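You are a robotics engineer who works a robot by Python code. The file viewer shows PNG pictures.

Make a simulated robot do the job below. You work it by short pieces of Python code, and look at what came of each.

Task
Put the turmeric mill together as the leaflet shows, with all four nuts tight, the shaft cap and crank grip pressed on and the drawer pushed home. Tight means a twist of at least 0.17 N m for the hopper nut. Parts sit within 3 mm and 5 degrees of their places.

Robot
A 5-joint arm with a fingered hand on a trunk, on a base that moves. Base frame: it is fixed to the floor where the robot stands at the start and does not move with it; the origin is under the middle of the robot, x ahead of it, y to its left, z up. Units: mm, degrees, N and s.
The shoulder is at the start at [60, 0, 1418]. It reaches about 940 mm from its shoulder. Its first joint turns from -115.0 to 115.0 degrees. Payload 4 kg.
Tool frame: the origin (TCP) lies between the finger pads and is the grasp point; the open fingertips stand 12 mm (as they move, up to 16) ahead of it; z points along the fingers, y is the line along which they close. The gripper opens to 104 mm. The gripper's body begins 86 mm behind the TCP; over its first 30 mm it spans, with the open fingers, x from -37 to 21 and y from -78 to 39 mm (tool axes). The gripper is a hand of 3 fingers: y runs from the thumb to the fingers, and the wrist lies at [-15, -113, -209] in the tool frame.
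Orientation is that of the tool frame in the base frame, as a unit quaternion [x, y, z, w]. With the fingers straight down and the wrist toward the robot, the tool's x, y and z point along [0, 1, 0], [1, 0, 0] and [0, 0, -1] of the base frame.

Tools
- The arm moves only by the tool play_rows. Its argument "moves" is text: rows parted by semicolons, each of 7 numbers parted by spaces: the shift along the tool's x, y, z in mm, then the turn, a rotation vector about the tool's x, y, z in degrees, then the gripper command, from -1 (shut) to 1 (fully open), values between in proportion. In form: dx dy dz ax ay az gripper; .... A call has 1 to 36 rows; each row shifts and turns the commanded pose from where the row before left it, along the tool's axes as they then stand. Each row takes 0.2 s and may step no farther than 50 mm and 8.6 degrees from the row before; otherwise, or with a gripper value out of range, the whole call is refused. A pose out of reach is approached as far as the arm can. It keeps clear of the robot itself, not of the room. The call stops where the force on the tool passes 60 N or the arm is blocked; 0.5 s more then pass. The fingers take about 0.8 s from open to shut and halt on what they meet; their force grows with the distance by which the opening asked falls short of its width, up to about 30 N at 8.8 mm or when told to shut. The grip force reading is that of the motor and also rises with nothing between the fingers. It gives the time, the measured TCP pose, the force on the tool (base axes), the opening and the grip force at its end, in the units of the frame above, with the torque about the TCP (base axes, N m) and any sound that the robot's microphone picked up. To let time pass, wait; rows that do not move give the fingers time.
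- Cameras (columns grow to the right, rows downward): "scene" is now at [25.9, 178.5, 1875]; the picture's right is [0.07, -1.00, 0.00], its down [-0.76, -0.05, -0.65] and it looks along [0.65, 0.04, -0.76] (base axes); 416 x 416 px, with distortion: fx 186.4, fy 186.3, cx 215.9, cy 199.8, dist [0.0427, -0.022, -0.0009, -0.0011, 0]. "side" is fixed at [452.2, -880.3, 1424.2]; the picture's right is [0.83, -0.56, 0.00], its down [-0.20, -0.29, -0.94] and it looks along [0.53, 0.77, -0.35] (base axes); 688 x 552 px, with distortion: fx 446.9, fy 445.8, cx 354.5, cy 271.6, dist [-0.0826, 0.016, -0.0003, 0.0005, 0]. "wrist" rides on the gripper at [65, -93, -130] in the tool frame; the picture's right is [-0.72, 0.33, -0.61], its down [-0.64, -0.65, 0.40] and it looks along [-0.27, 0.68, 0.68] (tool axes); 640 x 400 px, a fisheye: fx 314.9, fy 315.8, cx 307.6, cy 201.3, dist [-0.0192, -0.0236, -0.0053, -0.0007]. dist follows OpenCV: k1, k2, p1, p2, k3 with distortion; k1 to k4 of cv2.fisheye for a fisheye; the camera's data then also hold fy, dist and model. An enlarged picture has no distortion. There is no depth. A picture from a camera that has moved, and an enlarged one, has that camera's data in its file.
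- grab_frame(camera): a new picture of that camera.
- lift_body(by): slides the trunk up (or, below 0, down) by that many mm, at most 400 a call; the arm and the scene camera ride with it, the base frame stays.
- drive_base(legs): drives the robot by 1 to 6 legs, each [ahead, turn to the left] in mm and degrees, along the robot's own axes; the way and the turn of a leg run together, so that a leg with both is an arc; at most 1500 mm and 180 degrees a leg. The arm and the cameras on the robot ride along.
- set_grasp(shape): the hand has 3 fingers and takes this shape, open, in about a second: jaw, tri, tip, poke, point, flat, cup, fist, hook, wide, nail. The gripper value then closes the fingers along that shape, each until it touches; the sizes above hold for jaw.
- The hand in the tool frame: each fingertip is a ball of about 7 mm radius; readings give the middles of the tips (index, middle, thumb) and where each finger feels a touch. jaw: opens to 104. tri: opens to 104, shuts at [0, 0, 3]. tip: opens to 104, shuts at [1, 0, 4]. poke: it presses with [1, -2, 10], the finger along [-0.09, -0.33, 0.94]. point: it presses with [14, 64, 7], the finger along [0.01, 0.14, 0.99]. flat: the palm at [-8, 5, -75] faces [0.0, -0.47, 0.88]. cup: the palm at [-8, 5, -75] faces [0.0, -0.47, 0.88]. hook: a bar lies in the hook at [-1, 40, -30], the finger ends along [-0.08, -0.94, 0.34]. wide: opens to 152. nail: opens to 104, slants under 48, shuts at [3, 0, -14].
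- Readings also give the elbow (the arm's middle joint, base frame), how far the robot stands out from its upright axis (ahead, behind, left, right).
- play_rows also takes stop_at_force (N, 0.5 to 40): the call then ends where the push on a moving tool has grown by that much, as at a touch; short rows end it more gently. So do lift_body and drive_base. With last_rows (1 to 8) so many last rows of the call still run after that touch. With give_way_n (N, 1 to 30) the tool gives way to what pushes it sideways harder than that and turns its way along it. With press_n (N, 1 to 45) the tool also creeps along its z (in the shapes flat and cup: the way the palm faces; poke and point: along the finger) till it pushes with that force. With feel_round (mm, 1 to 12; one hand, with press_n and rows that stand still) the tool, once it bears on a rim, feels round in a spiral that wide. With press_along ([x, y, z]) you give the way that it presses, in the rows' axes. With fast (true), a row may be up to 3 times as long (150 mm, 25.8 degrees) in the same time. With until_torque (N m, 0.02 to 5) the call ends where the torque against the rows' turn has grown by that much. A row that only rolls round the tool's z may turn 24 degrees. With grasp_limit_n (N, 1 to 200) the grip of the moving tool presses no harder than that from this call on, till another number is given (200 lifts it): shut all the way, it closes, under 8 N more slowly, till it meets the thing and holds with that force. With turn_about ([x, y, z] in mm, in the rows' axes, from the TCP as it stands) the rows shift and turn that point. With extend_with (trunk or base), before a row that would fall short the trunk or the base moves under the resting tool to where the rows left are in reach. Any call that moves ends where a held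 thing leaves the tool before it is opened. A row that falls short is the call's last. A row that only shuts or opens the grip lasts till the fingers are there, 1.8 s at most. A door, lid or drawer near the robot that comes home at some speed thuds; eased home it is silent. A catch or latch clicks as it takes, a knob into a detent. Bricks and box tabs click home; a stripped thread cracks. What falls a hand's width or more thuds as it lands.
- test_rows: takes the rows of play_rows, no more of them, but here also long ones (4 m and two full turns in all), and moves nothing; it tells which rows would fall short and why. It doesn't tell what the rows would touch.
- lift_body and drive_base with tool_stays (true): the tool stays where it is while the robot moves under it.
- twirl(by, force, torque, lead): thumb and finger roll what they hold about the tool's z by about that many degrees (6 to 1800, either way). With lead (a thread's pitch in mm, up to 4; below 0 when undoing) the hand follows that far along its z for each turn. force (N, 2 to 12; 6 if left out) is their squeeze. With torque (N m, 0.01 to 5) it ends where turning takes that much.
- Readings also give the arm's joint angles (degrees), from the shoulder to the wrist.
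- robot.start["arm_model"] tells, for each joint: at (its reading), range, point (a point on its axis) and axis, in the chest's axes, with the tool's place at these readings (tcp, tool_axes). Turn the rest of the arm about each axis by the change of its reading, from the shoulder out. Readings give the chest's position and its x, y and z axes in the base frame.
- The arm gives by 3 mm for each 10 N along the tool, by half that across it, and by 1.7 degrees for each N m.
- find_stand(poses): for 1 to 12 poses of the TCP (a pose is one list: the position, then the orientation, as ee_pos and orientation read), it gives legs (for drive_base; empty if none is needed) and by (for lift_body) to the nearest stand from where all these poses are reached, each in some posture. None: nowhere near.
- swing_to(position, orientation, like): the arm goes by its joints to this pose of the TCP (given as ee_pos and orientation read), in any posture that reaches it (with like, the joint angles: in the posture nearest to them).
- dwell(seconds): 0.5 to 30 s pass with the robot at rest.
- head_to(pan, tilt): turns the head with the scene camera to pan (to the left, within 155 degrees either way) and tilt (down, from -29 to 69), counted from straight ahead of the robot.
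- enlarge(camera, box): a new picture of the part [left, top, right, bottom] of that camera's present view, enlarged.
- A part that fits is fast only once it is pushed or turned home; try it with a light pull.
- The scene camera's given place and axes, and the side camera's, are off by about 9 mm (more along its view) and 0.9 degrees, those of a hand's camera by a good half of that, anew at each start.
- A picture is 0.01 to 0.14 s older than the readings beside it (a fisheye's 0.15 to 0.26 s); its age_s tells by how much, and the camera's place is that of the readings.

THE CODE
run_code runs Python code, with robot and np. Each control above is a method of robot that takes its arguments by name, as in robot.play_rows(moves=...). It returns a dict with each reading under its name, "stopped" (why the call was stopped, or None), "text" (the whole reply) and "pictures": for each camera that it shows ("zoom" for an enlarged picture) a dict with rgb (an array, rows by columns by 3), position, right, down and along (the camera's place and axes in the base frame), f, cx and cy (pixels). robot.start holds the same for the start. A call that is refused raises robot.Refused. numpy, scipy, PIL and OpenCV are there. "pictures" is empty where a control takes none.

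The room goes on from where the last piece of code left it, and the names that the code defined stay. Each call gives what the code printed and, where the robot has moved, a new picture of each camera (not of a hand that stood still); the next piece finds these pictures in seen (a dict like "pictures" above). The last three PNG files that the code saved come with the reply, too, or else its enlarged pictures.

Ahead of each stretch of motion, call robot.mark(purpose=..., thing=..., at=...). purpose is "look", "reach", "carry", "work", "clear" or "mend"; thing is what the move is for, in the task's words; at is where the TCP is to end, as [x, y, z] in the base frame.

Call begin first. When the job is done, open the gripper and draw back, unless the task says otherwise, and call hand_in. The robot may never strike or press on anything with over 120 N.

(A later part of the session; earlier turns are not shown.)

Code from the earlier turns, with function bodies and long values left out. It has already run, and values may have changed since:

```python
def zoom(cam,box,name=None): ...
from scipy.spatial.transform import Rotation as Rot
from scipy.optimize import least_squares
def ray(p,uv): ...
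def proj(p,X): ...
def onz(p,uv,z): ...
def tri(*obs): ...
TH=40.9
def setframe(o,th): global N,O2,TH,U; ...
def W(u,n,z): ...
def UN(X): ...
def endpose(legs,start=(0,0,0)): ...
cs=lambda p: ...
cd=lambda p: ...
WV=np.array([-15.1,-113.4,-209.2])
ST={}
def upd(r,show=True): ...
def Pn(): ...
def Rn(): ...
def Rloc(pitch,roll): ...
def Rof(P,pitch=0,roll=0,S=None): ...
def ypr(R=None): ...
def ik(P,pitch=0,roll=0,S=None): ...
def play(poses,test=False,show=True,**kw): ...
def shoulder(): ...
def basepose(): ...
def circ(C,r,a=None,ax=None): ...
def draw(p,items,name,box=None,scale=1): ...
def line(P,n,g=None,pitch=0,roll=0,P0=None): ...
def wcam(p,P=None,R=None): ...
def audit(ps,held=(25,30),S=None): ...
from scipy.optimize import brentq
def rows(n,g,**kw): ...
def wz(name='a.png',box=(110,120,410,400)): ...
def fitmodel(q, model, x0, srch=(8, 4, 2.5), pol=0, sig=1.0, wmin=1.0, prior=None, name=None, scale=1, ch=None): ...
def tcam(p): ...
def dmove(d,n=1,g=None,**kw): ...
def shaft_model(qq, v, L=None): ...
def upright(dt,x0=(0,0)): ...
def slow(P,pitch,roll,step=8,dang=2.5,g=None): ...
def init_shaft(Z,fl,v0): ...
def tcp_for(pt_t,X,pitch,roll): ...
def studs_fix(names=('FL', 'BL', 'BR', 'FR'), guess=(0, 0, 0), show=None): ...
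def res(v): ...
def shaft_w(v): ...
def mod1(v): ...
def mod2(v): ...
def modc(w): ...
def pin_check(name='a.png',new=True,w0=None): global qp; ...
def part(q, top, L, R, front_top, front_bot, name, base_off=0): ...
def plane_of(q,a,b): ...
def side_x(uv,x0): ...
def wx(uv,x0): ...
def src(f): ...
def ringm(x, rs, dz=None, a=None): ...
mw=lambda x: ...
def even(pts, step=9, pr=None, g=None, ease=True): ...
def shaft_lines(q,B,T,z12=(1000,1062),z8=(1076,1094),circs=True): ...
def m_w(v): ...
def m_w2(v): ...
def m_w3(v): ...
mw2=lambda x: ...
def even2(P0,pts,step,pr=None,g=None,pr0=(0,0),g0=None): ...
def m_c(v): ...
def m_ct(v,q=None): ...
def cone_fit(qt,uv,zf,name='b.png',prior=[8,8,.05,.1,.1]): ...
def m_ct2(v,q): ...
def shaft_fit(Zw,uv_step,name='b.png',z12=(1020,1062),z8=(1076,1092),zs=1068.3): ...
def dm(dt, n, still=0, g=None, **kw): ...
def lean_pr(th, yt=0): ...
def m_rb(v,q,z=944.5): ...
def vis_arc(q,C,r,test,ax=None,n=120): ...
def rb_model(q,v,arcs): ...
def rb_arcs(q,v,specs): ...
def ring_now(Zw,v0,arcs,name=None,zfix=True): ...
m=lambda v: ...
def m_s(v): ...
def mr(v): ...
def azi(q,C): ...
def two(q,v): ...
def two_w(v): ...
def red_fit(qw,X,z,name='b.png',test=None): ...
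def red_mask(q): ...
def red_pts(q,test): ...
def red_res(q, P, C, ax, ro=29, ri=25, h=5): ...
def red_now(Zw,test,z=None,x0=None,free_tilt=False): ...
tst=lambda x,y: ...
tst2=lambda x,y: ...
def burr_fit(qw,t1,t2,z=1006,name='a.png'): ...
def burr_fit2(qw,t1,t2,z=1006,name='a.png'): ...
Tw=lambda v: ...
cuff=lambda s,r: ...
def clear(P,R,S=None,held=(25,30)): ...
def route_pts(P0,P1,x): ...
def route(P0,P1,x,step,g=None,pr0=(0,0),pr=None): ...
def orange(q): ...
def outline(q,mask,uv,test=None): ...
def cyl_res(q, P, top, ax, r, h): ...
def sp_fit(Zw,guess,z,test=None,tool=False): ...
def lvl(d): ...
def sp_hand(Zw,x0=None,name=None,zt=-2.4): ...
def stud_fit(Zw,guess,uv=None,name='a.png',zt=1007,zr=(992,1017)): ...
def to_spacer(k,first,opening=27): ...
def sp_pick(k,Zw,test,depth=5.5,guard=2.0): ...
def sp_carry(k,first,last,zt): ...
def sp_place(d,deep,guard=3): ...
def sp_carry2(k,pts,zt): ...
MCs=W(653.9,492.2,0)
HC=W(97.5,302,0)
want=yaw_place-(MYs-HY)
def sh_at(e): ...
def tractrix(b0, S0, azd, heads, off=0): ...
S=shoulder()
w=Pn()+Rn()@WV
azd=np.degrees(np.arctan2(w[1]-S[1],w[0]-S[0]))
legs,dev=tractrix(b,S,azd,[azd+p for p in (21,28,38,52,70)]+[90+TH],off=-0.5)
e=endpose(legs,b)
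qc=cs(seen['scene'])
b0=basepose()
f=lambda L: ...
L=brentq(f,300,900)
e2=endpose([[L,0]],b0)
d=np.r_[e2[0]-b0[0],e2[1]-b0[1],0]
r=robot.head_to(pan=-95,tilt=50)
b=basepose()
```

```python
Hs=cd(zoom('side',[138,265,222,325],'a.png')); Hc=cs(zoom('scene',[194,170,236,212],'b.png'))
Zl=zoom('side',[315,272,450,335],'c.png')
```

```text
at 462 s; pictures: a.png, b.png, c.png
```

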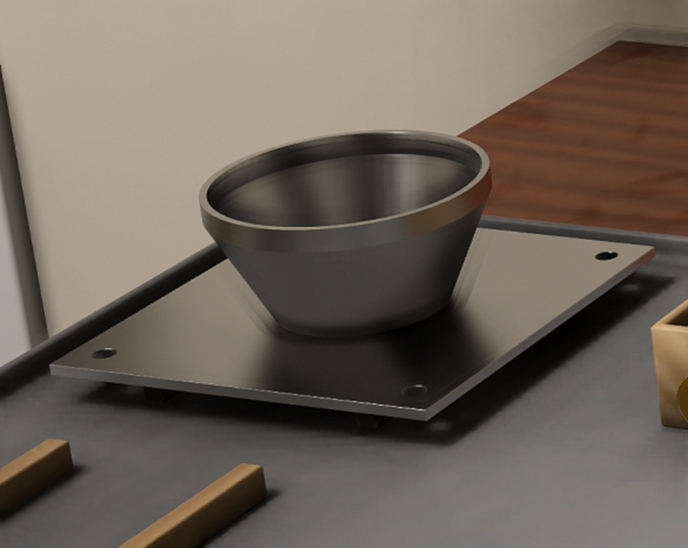

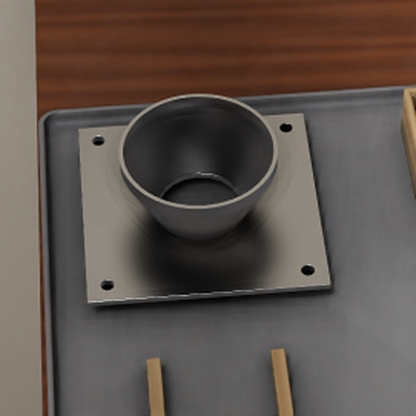

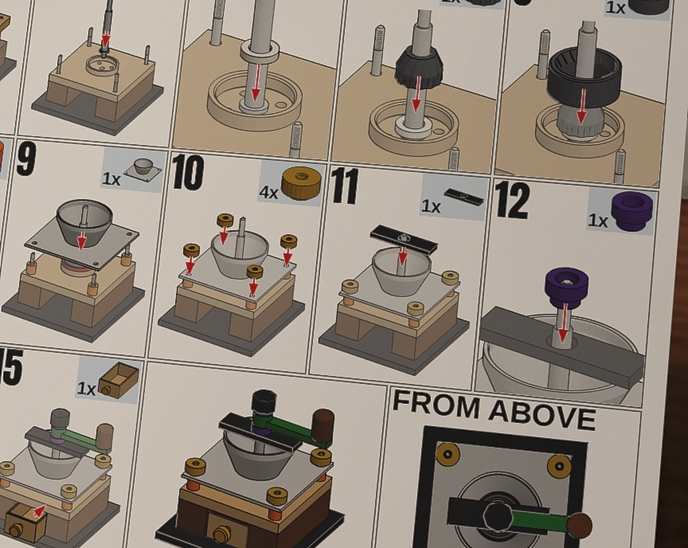

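```python
Zl=zoom('side',[245,308,345,368],'a.png'); Zl=zoom('side',[340,312,445,378],'b.png'); Zl=zoom('side',[376,276,446,332],'c.png')
```

```text
at 462 s; pictures: a.png, b.png, c.png
```

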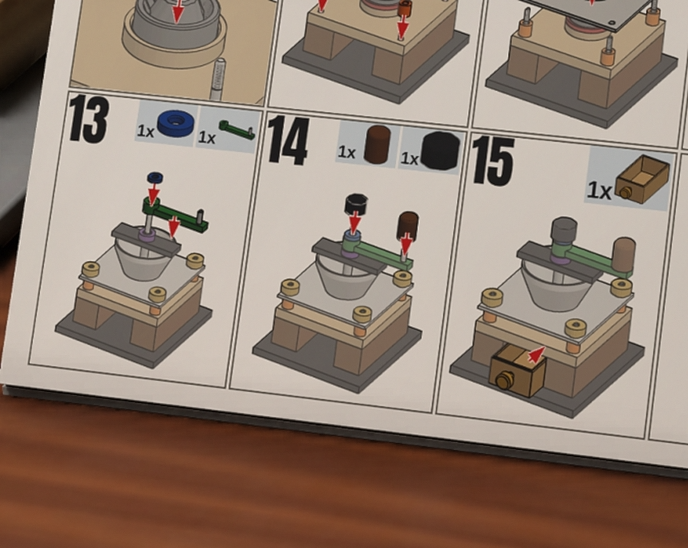

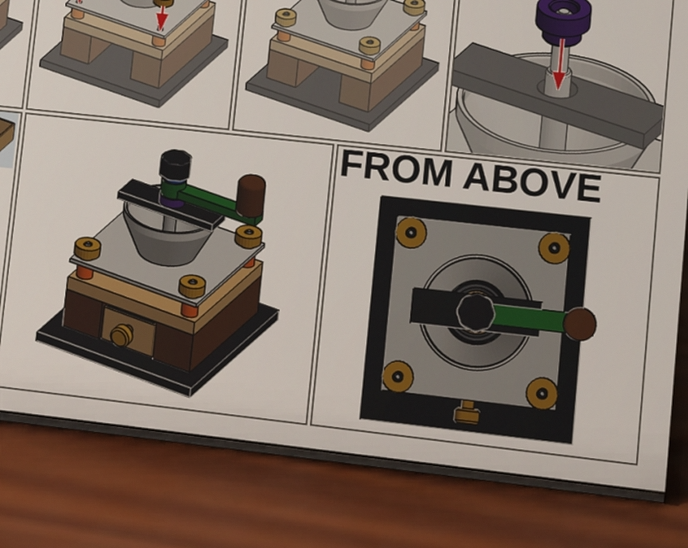

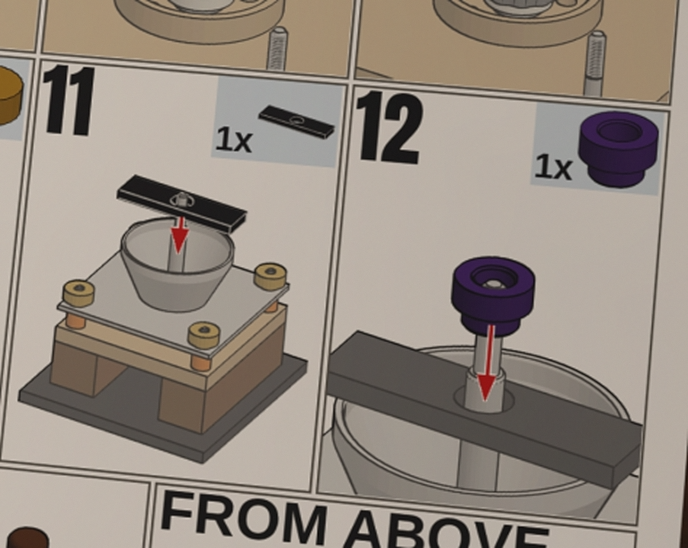

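```python
ho={}
for k,a,b_ in (('FL',(105,353),(107,285)),('FR',(414,389),(307.5,270)),('BR',(606,256),(286,128))):
    X,e=tri((Hs,a),(Hc,b_)); ho[k]=X; print(k,UN(X),e)
zpl=np.mean([v[2] for v in ho.values()])
Hh={k:onz(Hc,np.array(v,float),zpl) for k,v in dict(FL=(107,285),FR=(307.5,270),BR=(286,128),BL=(98,141)).items()}
c=np.mean(list(Hh.values()),0); ed=lambda a,b_:np.degrees(np.arctan2((Hh[b_]-Hh[a])@N,(Hh[b_]-Hh[a])@U))
print(UN(c),ed('FL','FR'),ed('BL','BR'),ed('FL','BL')-90,ed('FR','BR')-90,np.linalg.norm(Hh['FL']-Hh['FR']))
cs_=np.mean([onz(Hs,np.array(v,float),zpl) for v in ((105,353),(606,256))],0); print(UN(cs_))
a0=azi(Hs,cs_)
def hm(v):
    Rr,zt,zb,rb=v
    return [circ(np.r_[cs_[:2],zt],Rr,a0+np.linspace(0,360,80)),circ(np.r_[cs_[:2],zb],Rr,a0+np.linspace(-70,70,30)),circ(np.r_[cs_[:2],zpl],rb,a0+np.linspace(-70,70,30))]
v,e,n=fitmodel(Hs,hm,[42.5,zpl+45,zpl+37,28],srch=(14,7,3),name='a.png',scale=1.4); print(v,zpl,e,n)
```

```text
FL [ 38.72 245.44 939.06] [0.2, 0.2]
FR [154.65 246.34 939.26] [0.1, 0.1]
BR [153.86 362.3  938.48] [0.3, 0.3]
[ 96.32 304.05 938.93] 0.5196339105784329 0.34370188454569633 0.49267379566178704 0.39857737413586847 115.97288128528676
[ 96.6  303.1  938.93]
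[ 43.51 985.21 976.09  28.2 ] 938.9343515494211 0.24 123
at 462 s; pictures: a.png
```

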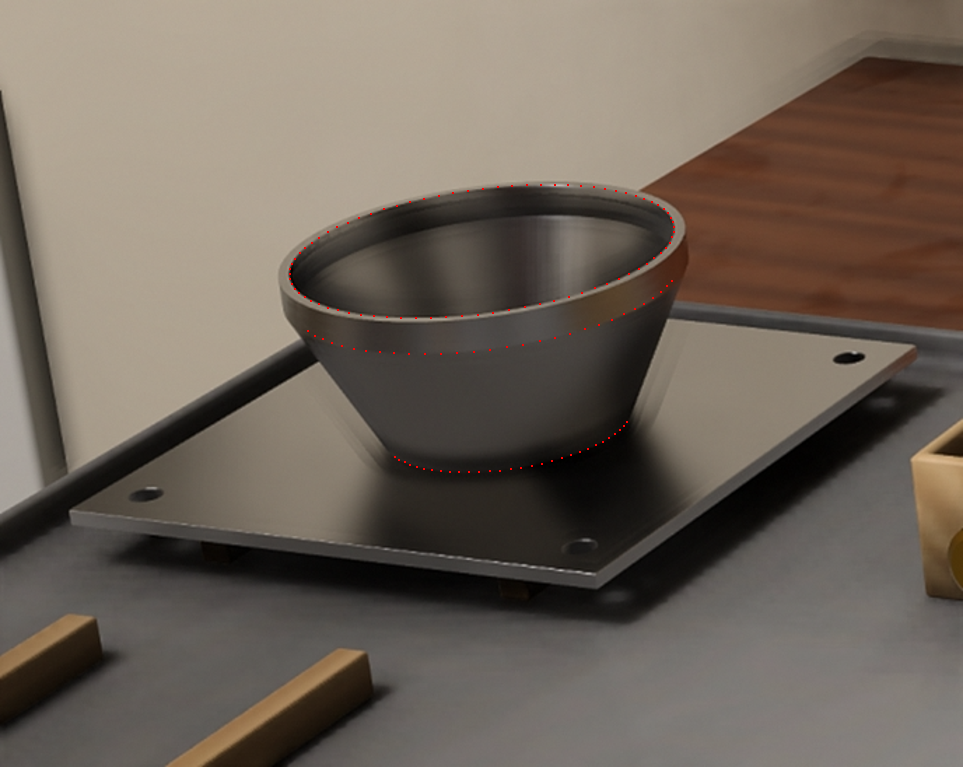

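```python
HC=W(96.5,303.8,0); HY=0.44
gh=np.array([-1.5,-.5,3.5])
P1=tcp_for(gh,HC+[0,0,1008],0,0)
robot.mark(purpose='reach',thing='hopper',at=[float(a) for a in P1-[0,0,36]])
ps=even([W(40,350,1085),W(90,308,1035),P1],step=28,g=1.0); ps+=[ps[-1]]*6
print(audit(ps,held=(0,5)))
r=play(ps,grasp_limit_n=30); print(r['fingertips'],r['joint angles'])
Zs=zoom('side',[135,232,235,322],'a.png')
Zw=wz('b.png',(130,130,400,400))
Zc=zoom('scene',[190,158,242,210],'c.png')
```

```text
rows 17 leaflet gap 250 wrist at [  95.18  304.68 1011.5 ] D 574..676 wall 105
True
t465 P [ 690.1  294.3 1011.2] UN [  96.11  304.28 1011.2 ] ypr [26.02  0.14  0.36] F [ 0.6 -0.2  0. ] w 98.1 g 0.1 stop None
[[5.9, 56.3, 3.4], [-10.7, 59.2, 3.7], [-0.3, -59.9, 2.2]] [105.0, 56.4, 0.0, 81.5, 0.0, 5.0, 0.1]
at 465 s; pictures: scene, wrist, side, a.png, b.png, c.png
```

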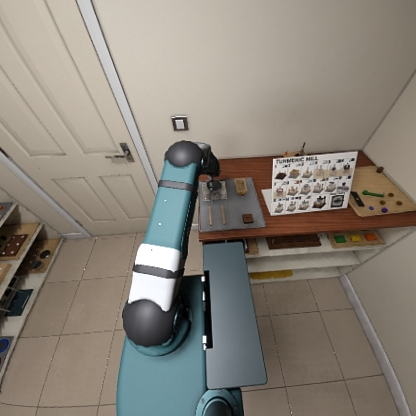

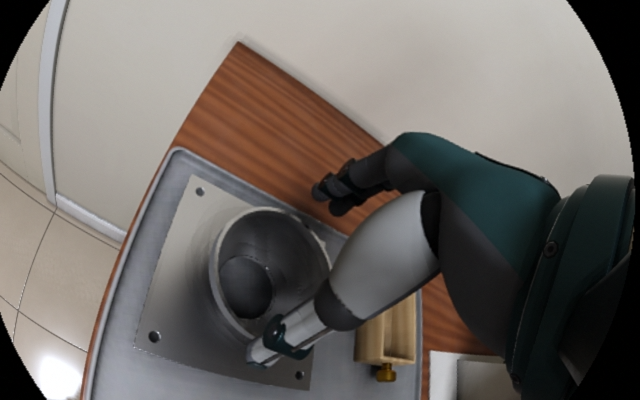

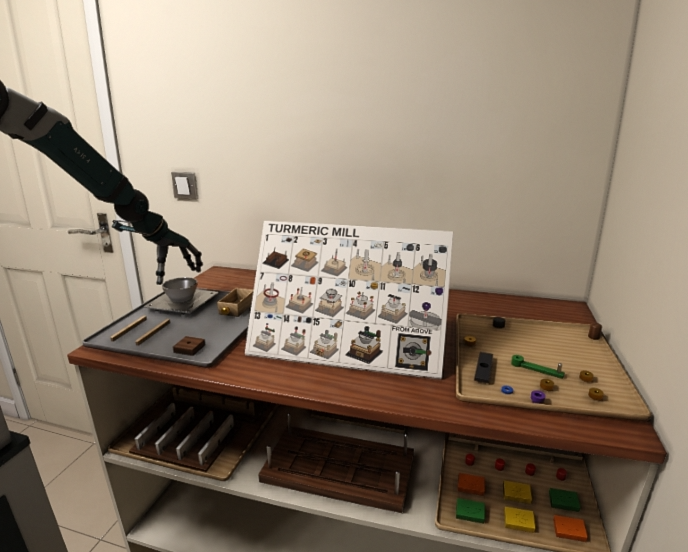

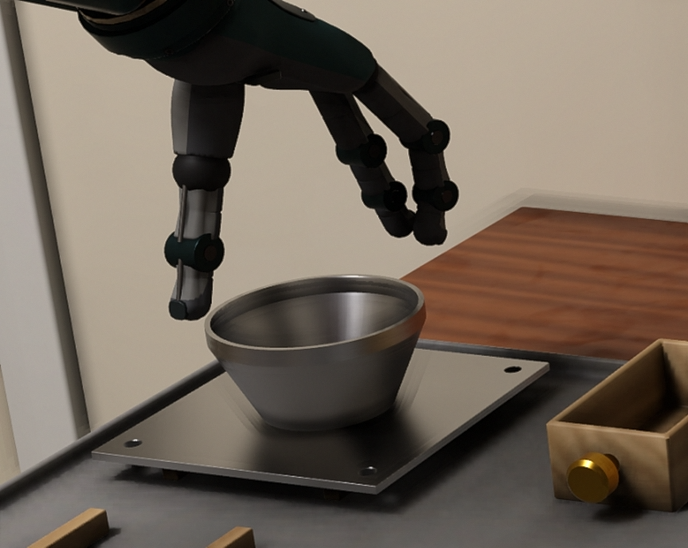

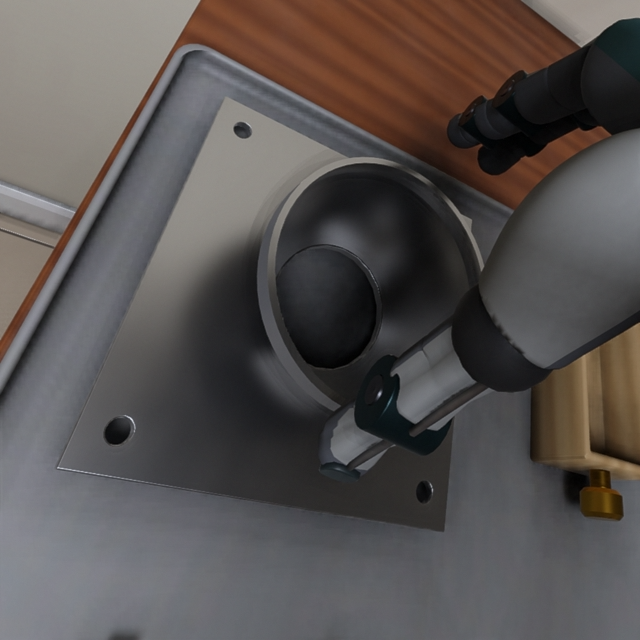

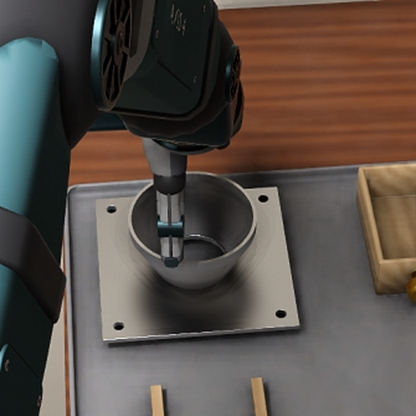

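```python
qs=cd(Zs); qw=wcam(Zw); qt=tcam(Zw); ft=np.array(ST['fingertips'])
off=proj(qs,Pn()+ft@Rn().T); print(off)
def onx_t(q,uv,x):
    d=Rn().T@ray(q,np.array(uv,float)); o=Rn().T@(q['position']-Pn()); return o+d*(x-o[0])/d[0]
dd=np.array([189,302])-off[2]; print(dd)
for k,uv,x in (('thumb tip',(189,302),0),('thumb DIP',(194,251),0),('thumb ball',(201,171),0),('mid tip',(429,229),-11),('mid DIP',(435,194),-11),('mid PIP',(428,137),-11)): print(k,onx_t(qs,np.array(uv)-dd,x).round(1))
HH={'BL':(-58,58),'FL':(-58,-58),'FR':(58,-58),'BR':(58,58)}
def hop_R(v): # v: centre xyz, yaw (from u), tilts about u, n
    return np.c_[U,N,[0,0,1]]@Rot.from_euler('zxy',[v[3],v[4],v[5]],degrees=True).as_matrix()
def hop_model(v,q,holes=('BL','FL','FR'),rim=None):
    R=hop_R(v); C=np.array(v[:3]); ax=(R[:,0],R[:,1]); L=[circ(C+R@np.array([*HH[k],0]),4.0,np.linspace(0,360,24),ax) for k in holes]
    for r_,h_,a in (rim or []): L.append(circ(C+R[:,2]*h_,r_,a,ax))
    return L
uvs={'BL':(242.5,130),'FL':(119.5,430),'FR':(425,491.5)}
s=least_squares(lambda v:np.concatenate([proj(qw,np.array(v[:3])+hop_R([*v,0,0])@np.array([*HH[k],0]))-np.array(uv) for k,uv in uvs.items()]),np.r_[HC[:2],940,0.4]); print(UN(s.x[:3]),s.x[3],s.fun.round(1))
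hv=np.r_[s.x,0,0]
draw(qw,[np.vstack(hop_model(hv,qw,rim=[(46,46.2,np.arange(0,360,4)),(43.5,46.2,np.arange(0,360,4))]))],'b.png',scale=1.4)
```

```text
[[400.04 222.36]
 [430.26 227.36]
 [193.34 302.91]]
[-4.34 -0.91]
thumb tip [ -0.  -59.7   2.3]
thumb DIP [  0.  -53.5 -18.9]
thumb ball [  0.  -44.2 -52.1]
mid tip [-11.   60.5   5.3]
mid DIP [-11.   66.4 -10. ]
mid PIP [-11.   66.5 -37.7]
[ 96.97 303.18 941.18] 0.4493434898364234 [ 0.2 -0.3  0.1  0.3 -0.3 -0.1]
at 465 s; pictures: b.png
```

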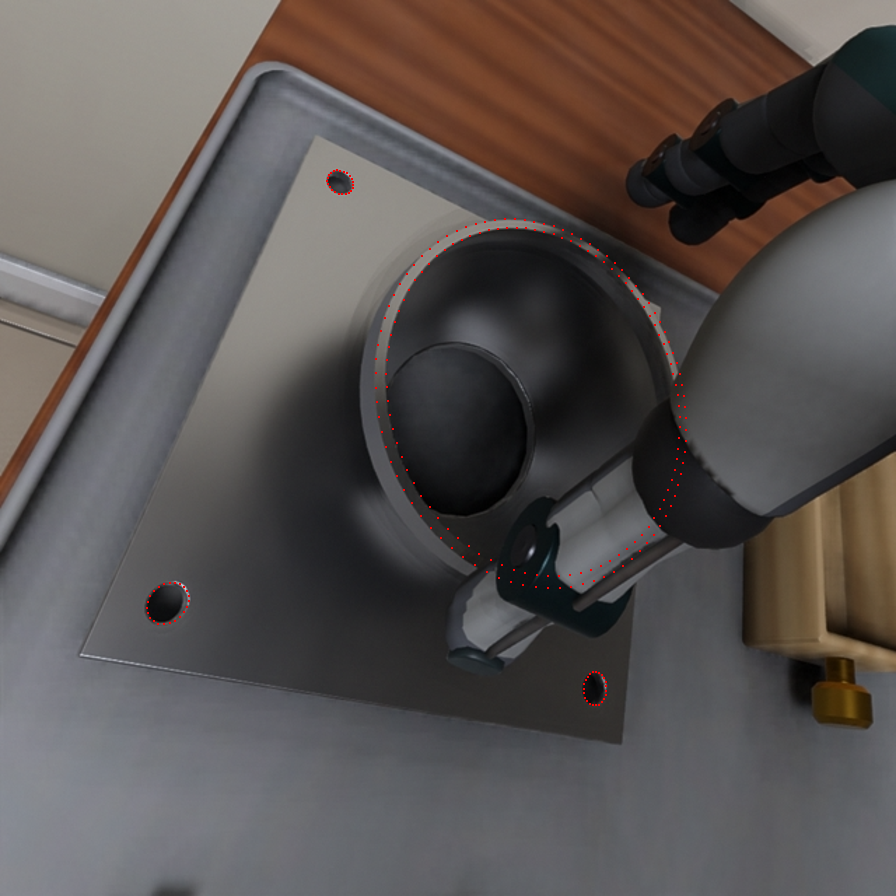

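```python
for p in (0,6,9,12,15):
    R=Rloc(p,0); c,s_=np.cos(np.radians(p)),np.sin(np.radians(p))
    for fb in (7,11):
        # finger balls fb below the rim top
        Zf=3.6*c-53*s_; Zt=2.3*c+55*s_; ztcp=1052-fb+Zf
        Zs_=ztcp-1101.5; Yc=0.5; y=Yc*c-Zs_*s_; z=Yc*s_+Zs_*c
        out=[]
        for zs in (1301,1361):
            S=W(589,-228,zs); P=MCs+[0,0,ztcp+4]; out.append((clear(P,Rof(P,p,0,S),S,(0,5)),round(ik(P,p,0,S)[1])))
        print(p,fb,'thumb ball below rim %.0f'%(fb+Zt-Zf),'shaft top tool y %.0f z %.0f palm %.0f'%(y,z,-75+.53*(y-5)),out)
```

```text
0 7 thumb ball below rim 6 shaft top tool y 0 z -53 palm -77 [((83.8, 'fore'), 611), ((87.9, 'fore'), 618)]
0 11 thumb ball below rim 10 shaft top tool y 0 z -57 palm -77 [((80.7, 'fore'), 611), ((84.7, 'fore'), 618)]
6 7 thumb ball below rim 17 shaft top tool y 7 z -58 palm -74 [((61.2, 'wrist'), 591), ((61.2, 'wrist'), 600)]
6 11 thumb ball below rim 21 shaft top tool y 7 z -62 palm -74 [((58.9, 'fore'), 592), ((59.0, 'wrist'), 601)]
9 7 thumb ball below rim 23 shaft top tool y 10 z -60 palm -72 [((47.3, 'wrist'), 582), ((47.3, 'wrist'), 592)]
9 11 thumb ball below rim 27 shaft top tool y 11 z -64 palm -72 [((45.2, 'wrist'), 583), ((45.2, 'wrist'), 593)]
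12 7 thumb ball below rim 28 shaft top tool y 14 z -62 palm -70 [((33.5, 'wrist'), 574), ((33.5, 'wrist'), 585)]
12 11 thumb ball below rim 32 shaft top tool y 15 z -66 palm -70 [((31.6, 'wrist'), 574), ((31.6, 'wrist'), 586)]
15 7 thumb ball below rim 34 shaft top tool y 18 z -64 palm -68 [((20.2, 'wrist'), 566), ((20.2, 'wrist'), 579)]
15 11 thumb ball below rim 38 shaft top tool y 19 z -68 palm -68 [((18.5, 'wrist'), 567), ((18.5, 'wrist'), 580)]
at 465 s; pictures: none, as the robot has not moved
```

```python
PH=12.; c,s_=np.cos(np.radians(PH)),np.sin(np.radians(PH))
Zf=3.6*c-58*s_
gh=np.array([-1.8,1.4*c-Zf*s_,1.4*s_+Zf*c]); print(gh)   # point on the bowl's axis, level with the finger balls
HC=np.r_[hv[:2],0]
P1=tcp_for(gh,HC+[0,0,973.6],PH,0); Pa=P1+[0,0,38]; print(UN(P1),UN(Pa))
robot.mark(purpose='reach',thing='hopper',at=[float(a) for a in P1])
ps=slow(Pa,PH,0,step=10,dang=4); ps+=line(P1+[0,0,20],3,pitch=PH,P0=Pa); ps+=[ps[-1]]*4
r=play(ps,stop_at_force=4); print(r['fingertips'],r.get('touch'))
Zs=zoom('side',[135,242,225,322],'a.png')
Zw=wz('b.png',(130,110,420,400)); qw=wcam(Zw)
def hop_fit(qw,x0,free='xyzw',holes=('BL','FL','FR'),name=None,srch=(10,5,3),rim=None):
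    idx=['xyzwab'.index(k) for k in free]; x0=np.array(x0,float)
    def full(v): x=x0.copy(); x[idx]=v; return x
    v,e,n=fitmodel(qw,lambda v:hop_model(full(v),qw,holes,rim),x0[idx],srch=srch,name=name,scale=1.3); x=full(v); print('hopper',UN(x[:3]),x[3:].round(2),e,n); return x
hv2=hop_fit(qw,hv,name='b.png')
print(lvl(np.r_[hv2[:2],hv2[2]+46.2-13.8]-(Pn()+Rn()@gh)))
```

```text
[-1.8   3.14 -8.06]
[ 94.86 302.3  965.06] [  94.86  302.3  1003.06]
t468 P [685.7 294.4 984.9] UN [ 93.14 301.03 984.9 ] ypr [25.69 11.82 -0.04] F [ 0.  -0.8  0.4] w 98.1 g 0.0 stop None
[[5.9, 56.3, 3.4], [-10.7, 59.2, 3.7], [-0.3, -59.9, 2.2]] None
hopper [ 95.34 302.76 939.98] [0.34 0.   0.  ] 0.61 70
[ 0.13  0.83 21.06]
at 468 s; pictures: scene, wrist, side, a.png, b.png
```

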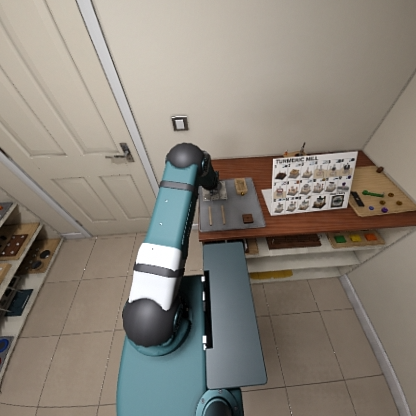

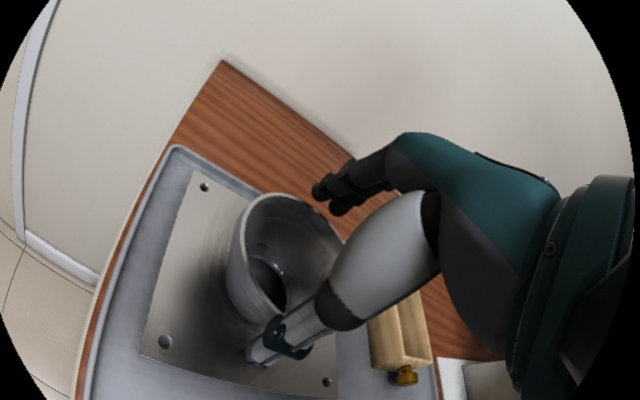

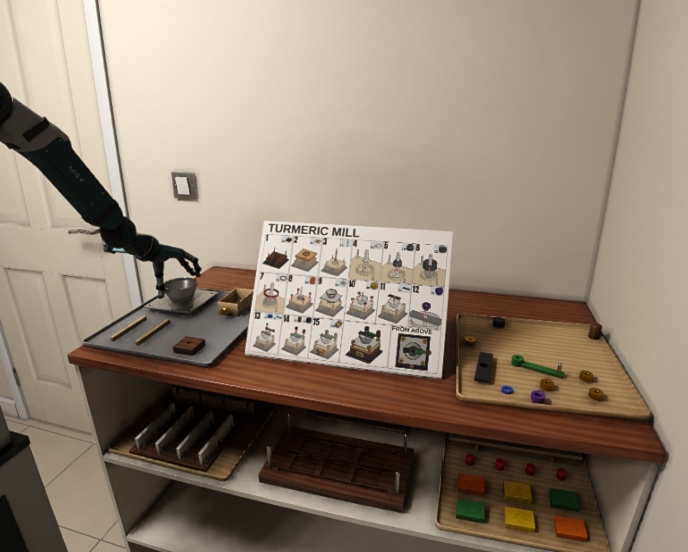

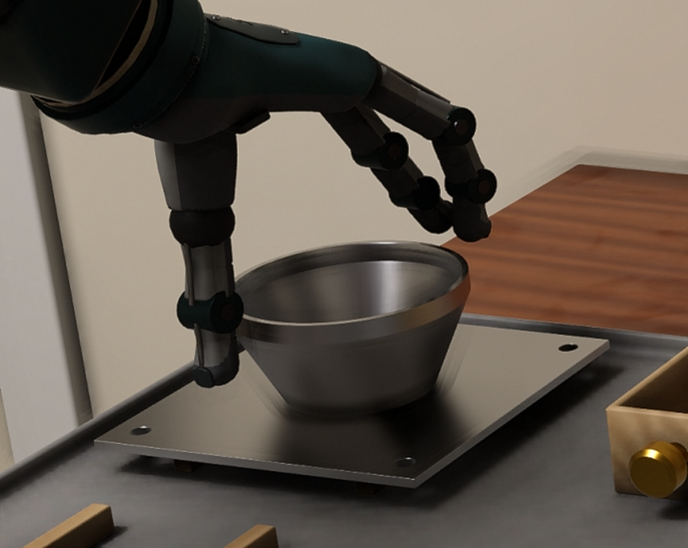

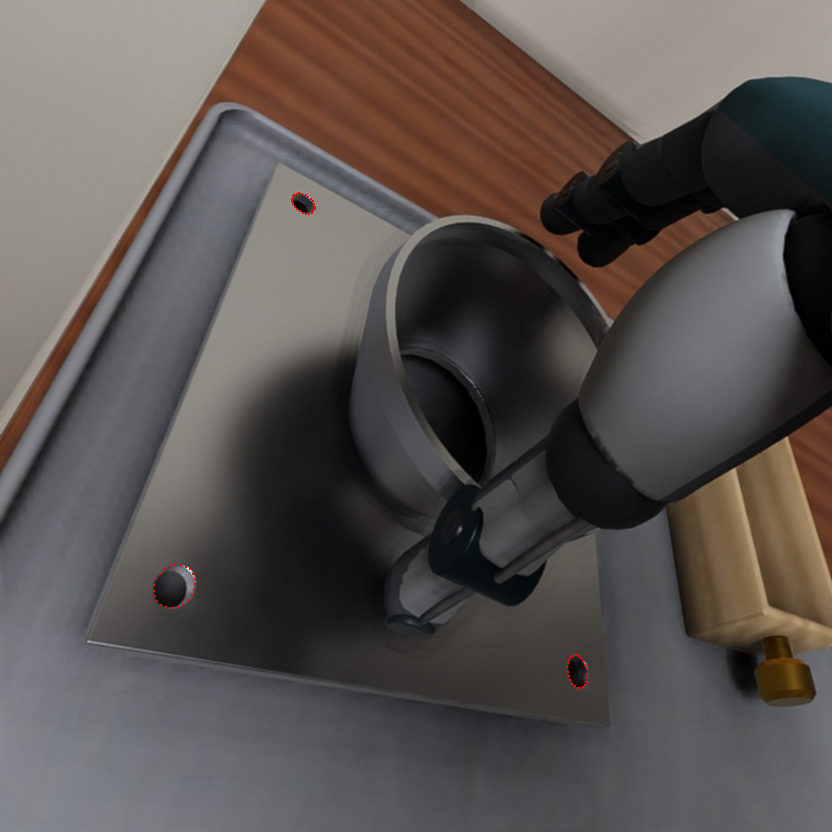

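```python
r=dm((0,0.4,20.3),6,stop_at_force=4)
Zs=zoom('side',[135,246,225,326],'a.png')
Zw=wz('b.png',(130,110,420,400)); qw=wcam(Zw)
hv2=hop_fit(qw,hv2,name='b.png')
print(lvl(np.r_[hv2[:2],hv2[2]+46.2-13.8]-(Pn()+Rn()@gh)))
```

```text
t470 P [687.8 295.2 966.2] UN [ 93.92 303.14 966.2 ] ypr [25.75 11.92  0.04] F [0.3 0.1 0.9] w 97.5 g 0.1 stop None
tips [[6.1, 60.2, 1.8], [-10.7, 59.2, 3.7], [-0.3, -59.9, 2.2]] touch [[6.9, 48.8, -10.9], None, None] None
hopper [ 95.92 303.49 941.58] [0.36 0.   0.  ] 0.45 70
[-0.03 -0.54  0.76]
at 470 s; pictures: scene, wrist, side, a.png, b.png
```

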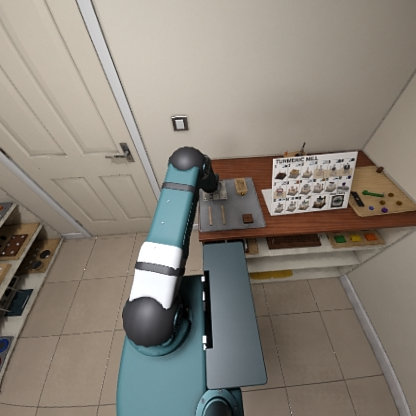

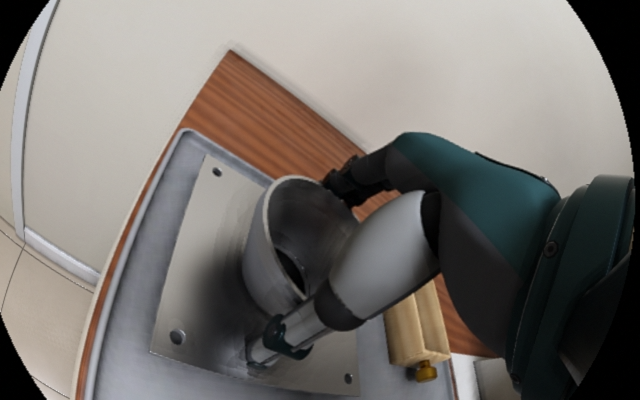

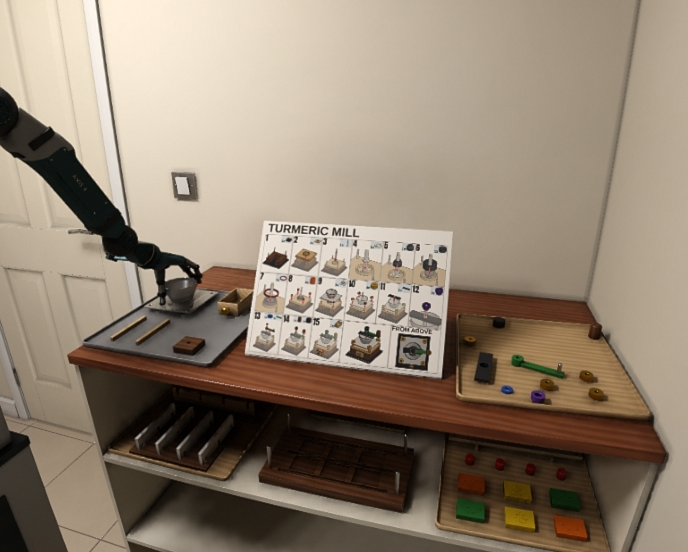

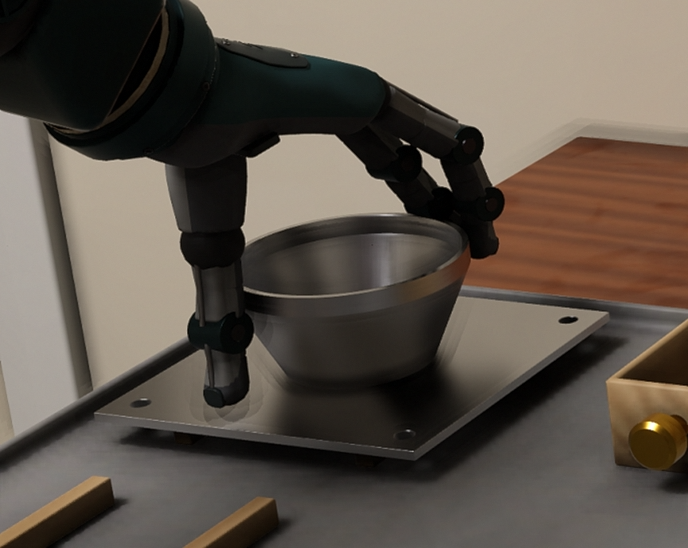

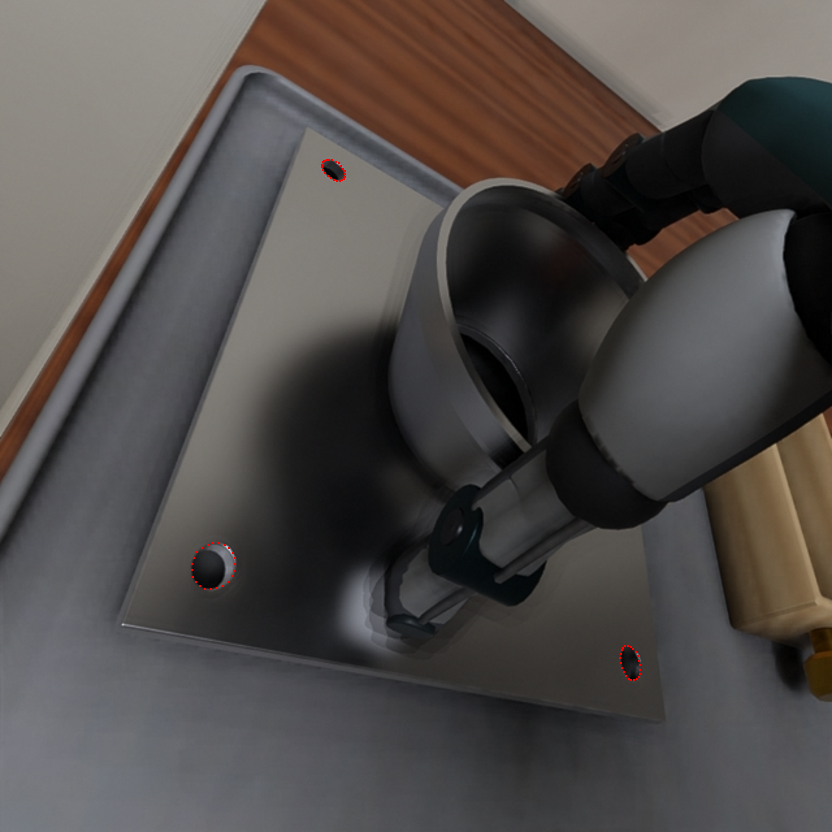

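```python
r=rows(6,-1,grasp_limit_n=18)
def hop_tool(hvx):
    # pose of the hopper in the tool frame
    return Rn().T@(hvx[:3]-Pn()),Rn().T@hop_R(hvx)
def hop_world(ct,Rt):
    M=np.c_[U,N,[0,0,1]].T@Rn()@Rt; e=Rot.from_matrix(M).as_euler('zxy',degrees=True); return np.r_[Pn()+Rn()@ct,e]
def hop_now(x0,name='b.png',srch=(12,6,3)):
    Z=wz(None,(130,110,420,400)); q=wcam(Z)
    rim=[(46,46.2,a) for a in vis_arc(q,x0[:3]+hop_R(x0)[:,2]*46.2,46,lambda x,y:y<165 and 350<x<425,(hop_R(x0)[:,0],hop_R(x0)[:,1]))]
    rim+=[(43.5,46.2,a) for a in vis_arc(q,x0[:3]+hop_R(x0)[:,2]*46.2,43.5,lambda x,y:x<395 and 190<y<330,(hop_R(x0)[:,0],hop_R(x0)[:,1]))]
    return hop_fit(q,x0,free='xyzwab',name=name,srch=srch,rim=rim),Z
h0,Z0=hop_now(hv2,'a.png'); T0=hop_tool(h0)
robot.mark(purpose='carry',thing='hopper',at=[float(a) for a in MCs+[0,0,1032]])
r=dmove([0,0,12],4); r=rows(3,-1); print(r.get('mean force'),r['torque'])
h1,Z1=hop_now(hop_world(*T0)); T1=hop_tool(h1); print(T0[0],T1[0])
Zs=zoom('side',[135,240,225,320],'c.png')
```

```text
t472 P [686.6 294.6 965.6] UN [ 93.58 301.84 965.6 ] ypr [26.02 12.15  0.4 ] F [ 0.2 -0.5  2.3] w 76.3 g 17.8 stop None
tips [[5.5, 55.4, 2.6], [-11.8, 49.7, 3.7], [0.8, -40.8, 2.9]] touch [[6.1, 48.9, -9.6], [-11.2, 46.6, -1.2], [1.2, -39.6, -20.9]]
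hopper [ 95.77 301.92 940.75] [ 0.13 -0.39  0.06] 0.23 105
t473 P [686.4 296.  977.2] UN [ 92.4  302.61 977.2 ] ypr [25.93 11.69  0.2 ] F [-1.  -0.4 -2.7] w 78.6 g 18.0 stop None
tips [[6.6, 56.0, 3.9], [-10.6, 48.3, 4.2], [-1.2, -41.6, 2.7]] touch [[6.7, 47.2, -7.1], [-10.5, 46.6, -0.3], [-0.2, -40.0, -22.3]]
t474 P [686.6 296.  977.4] UN [ 92.53 302.76 977.4 ] ypr [25.84 11.86  0.17] F [ 0.3 -0.1 -3.1] w 77.4 g 18.3 stop None
tips [[6.3, 54.6, 4.2], [-10.6, 48.3, 4.2], [-0.6, -42.1, 2.9]] touch [[7.3, 48.6, -7.7], [-10.5, 46.4, -1.0], [0.1, -40.5, -22.8]]
[0.18, 0.16, -2.75] [-0.01, 0.03, -0.02]
hopper [ 98.4  308.61 943.36] [2.01 1.75 1.25] 0.53 52
[-2.22 -4.59 24.42] [-4.19  0.06 34.78]
at 474 s; pictures: scene, wrist, side, a.png, b.png, c.png
```

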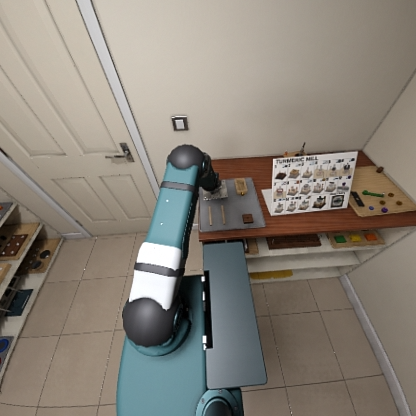

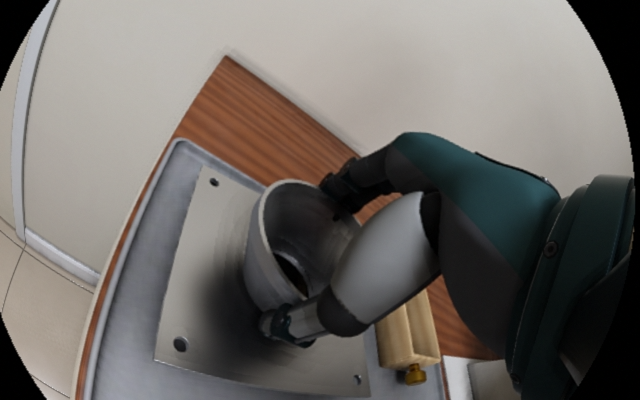

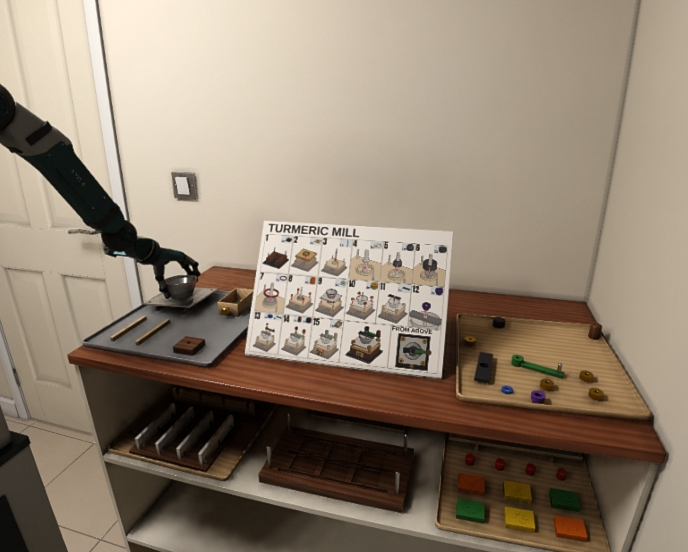

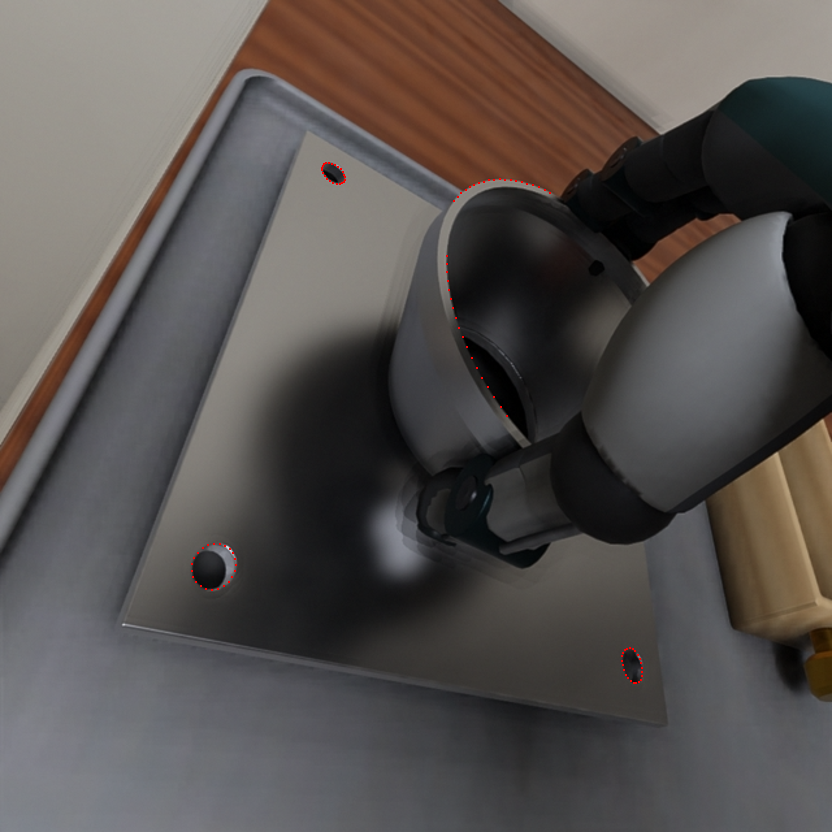

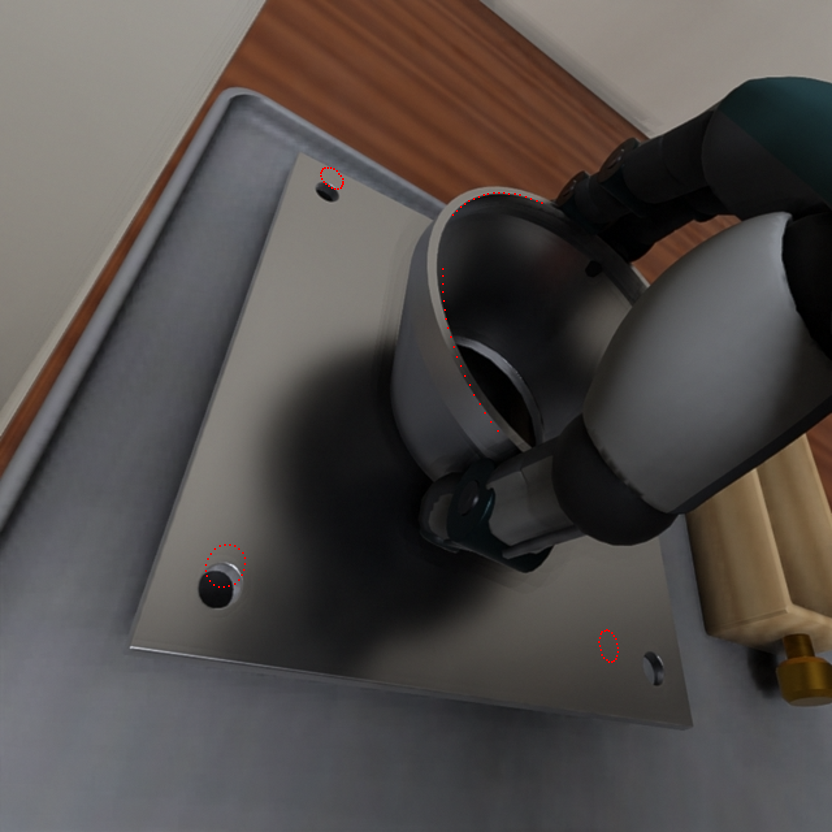

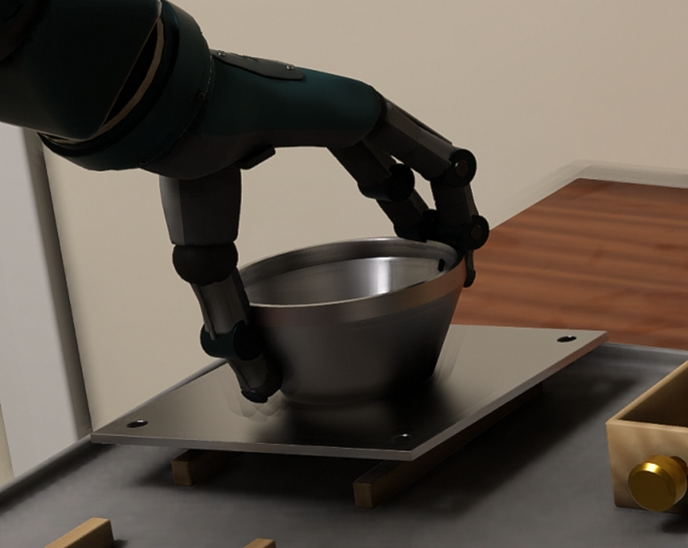

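```python
def hop_pnp(q,pts,x0,sc=1.0):
    f=lambda v:np.concatenate([proj(q,np.array(v[:3])+hop_R(v)@np.array(p,float))-np.array(uv)/sc for p,uv in pts])
    s=least_squares(f,x0); return s.x,np.abs(s.fun).max()
q=wcam(Z1)
x,e=hop_pnp(q,[((-58,58,0),(327,191)),((-58,-58,0),(220,585)),((58,-58,0),(653,668)),((-70,-70,0),(131,647)),((70,-70,0),(691,723)),((-70,70,0),(300,153))],h1,1.3); print(UN(x[:3]),x[3:],e)
def hop_model(v,q,holes=('BL','FL','FR'),rim=None):
    R=hop_R(v); C=np.array(v[:3]); ax=(R[:,0],R[:,1]); L=[circ(C+R@np.array([*HH[k],0]),4.0,np.linspace(0,360,24),ax) for k in holes]
    for r_,h_,a in (rim or []): L.append(circ(C+R[:,2]*h_,r_,a,ax))
    return L
def hop_refit(Z,x0,name='b.png',srch=(5,3,2)):
    q=wcam(Z); R=hop_R(x0)
    rim=[(46,46.2,a) for a in vis_arc(q,x0[:3]+R[:,2]*46.2,46,lambda x,y:y<165 and 350<x<415,(R[:,0],R[:,1]))]
    rim+=[(43.5,46.2,a) for a in vis_arc(q,x0[:3]+R[:,2]*46.2,43.5,lambda x,y:x<395 and 190<y<330,(R[:,0],R[:,1]))]
    return hop_fit(q,x0,free='xyzwab',name=name,srch=srch,rim=rim)
h1=hop_refit(Z1,x); T1=hop_tool(h1); print(T0[0],T1[0])
```

```text
[ 97.57 301.44 951.35] [ 0.79 -2.37 -3.69] 1.6667099153293066
hopper [ 96.94 300.89 952.07] [ 0.7  -2.74 -3.4 ] 0.24 101
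[-2.22 -4.59 24.42] [-4.81 -5.82 24.65]
at 474 s; pictures: b.png
```

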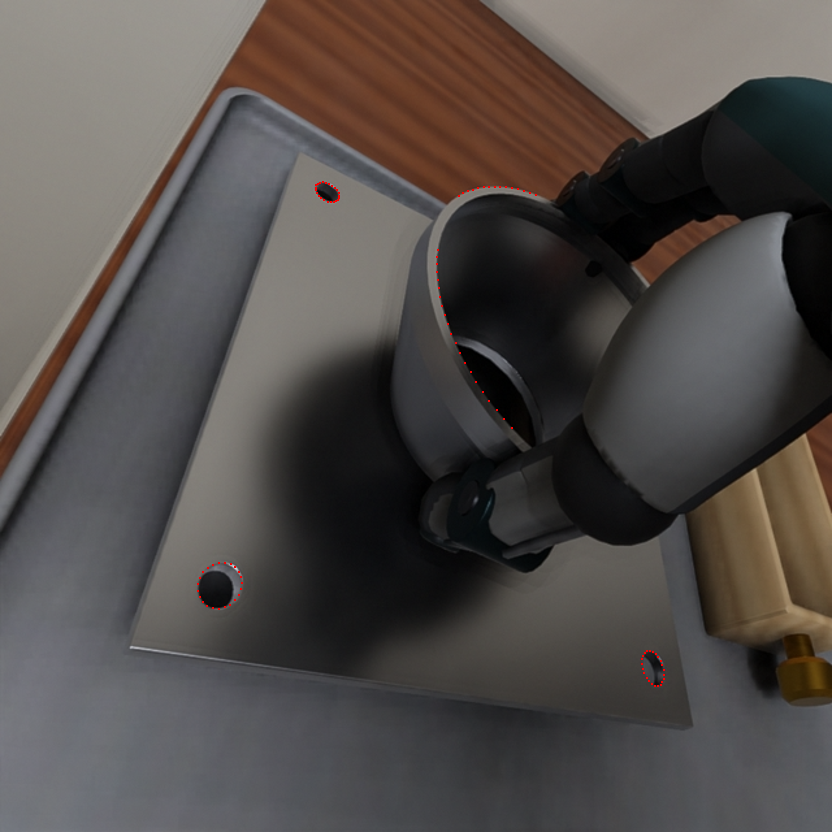

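```python
r=dmove([0,0,30],8); r=rows(2,-1)
Z2=wz(None,(130,110,420,400))
h2=hop_refit(Z2,hop_world(*T1),srch=(10,5,3)); T2=hop_tool(h2); print(T1[0],T2[0],np.degrees(Rot.from_matrix(T2[1]@T1[1].T).as_rotvec()))
```

```text
t476 P [ 687.2  294.3 1006.9] UN [  94.2   302.09 1006.9 ] ypr [25.75 11.92  0.04] F [ 1.6  0.7 -2.3] w 77.5 g 17.8 stop None
tips [[6.0, 56.1, 4.2], [-10.6, 48.3, 4.2], [0.7, -41.6, 3.2]] touch [[5.6, 48.0, -8.3], [-10.7, 46.0, -1.1], [2.6, -39.3, -22.3]]
t476 P [ 687.3  294.4 1006.6] UN [  94.19  302.23 1006.6 ] ypr [25.75 11.92  0.04] F [ 0.2 -0.9 -2.9] w 77.5 g 18.1 stop None
tips [[6.0, 56.1, 4.2], [-10.6, 48.3, 4.2], [0.7, -41.6, 3.2]] touch [[5.5, 47.7, -8.2], [-11.4, 46.0, -0.1], [1.1, -40.8, -22.0]]
hopper [ 98.1  300.47 981.32] [ 0.09 -2.7  -3.23] 0.24 102
[-4.81 -5.82 24.65] [-4.25 -5.87 24.6 ] [0.03 0.13 0.63]
at 477 s; pictures: scene, wrist, side, b.png
```

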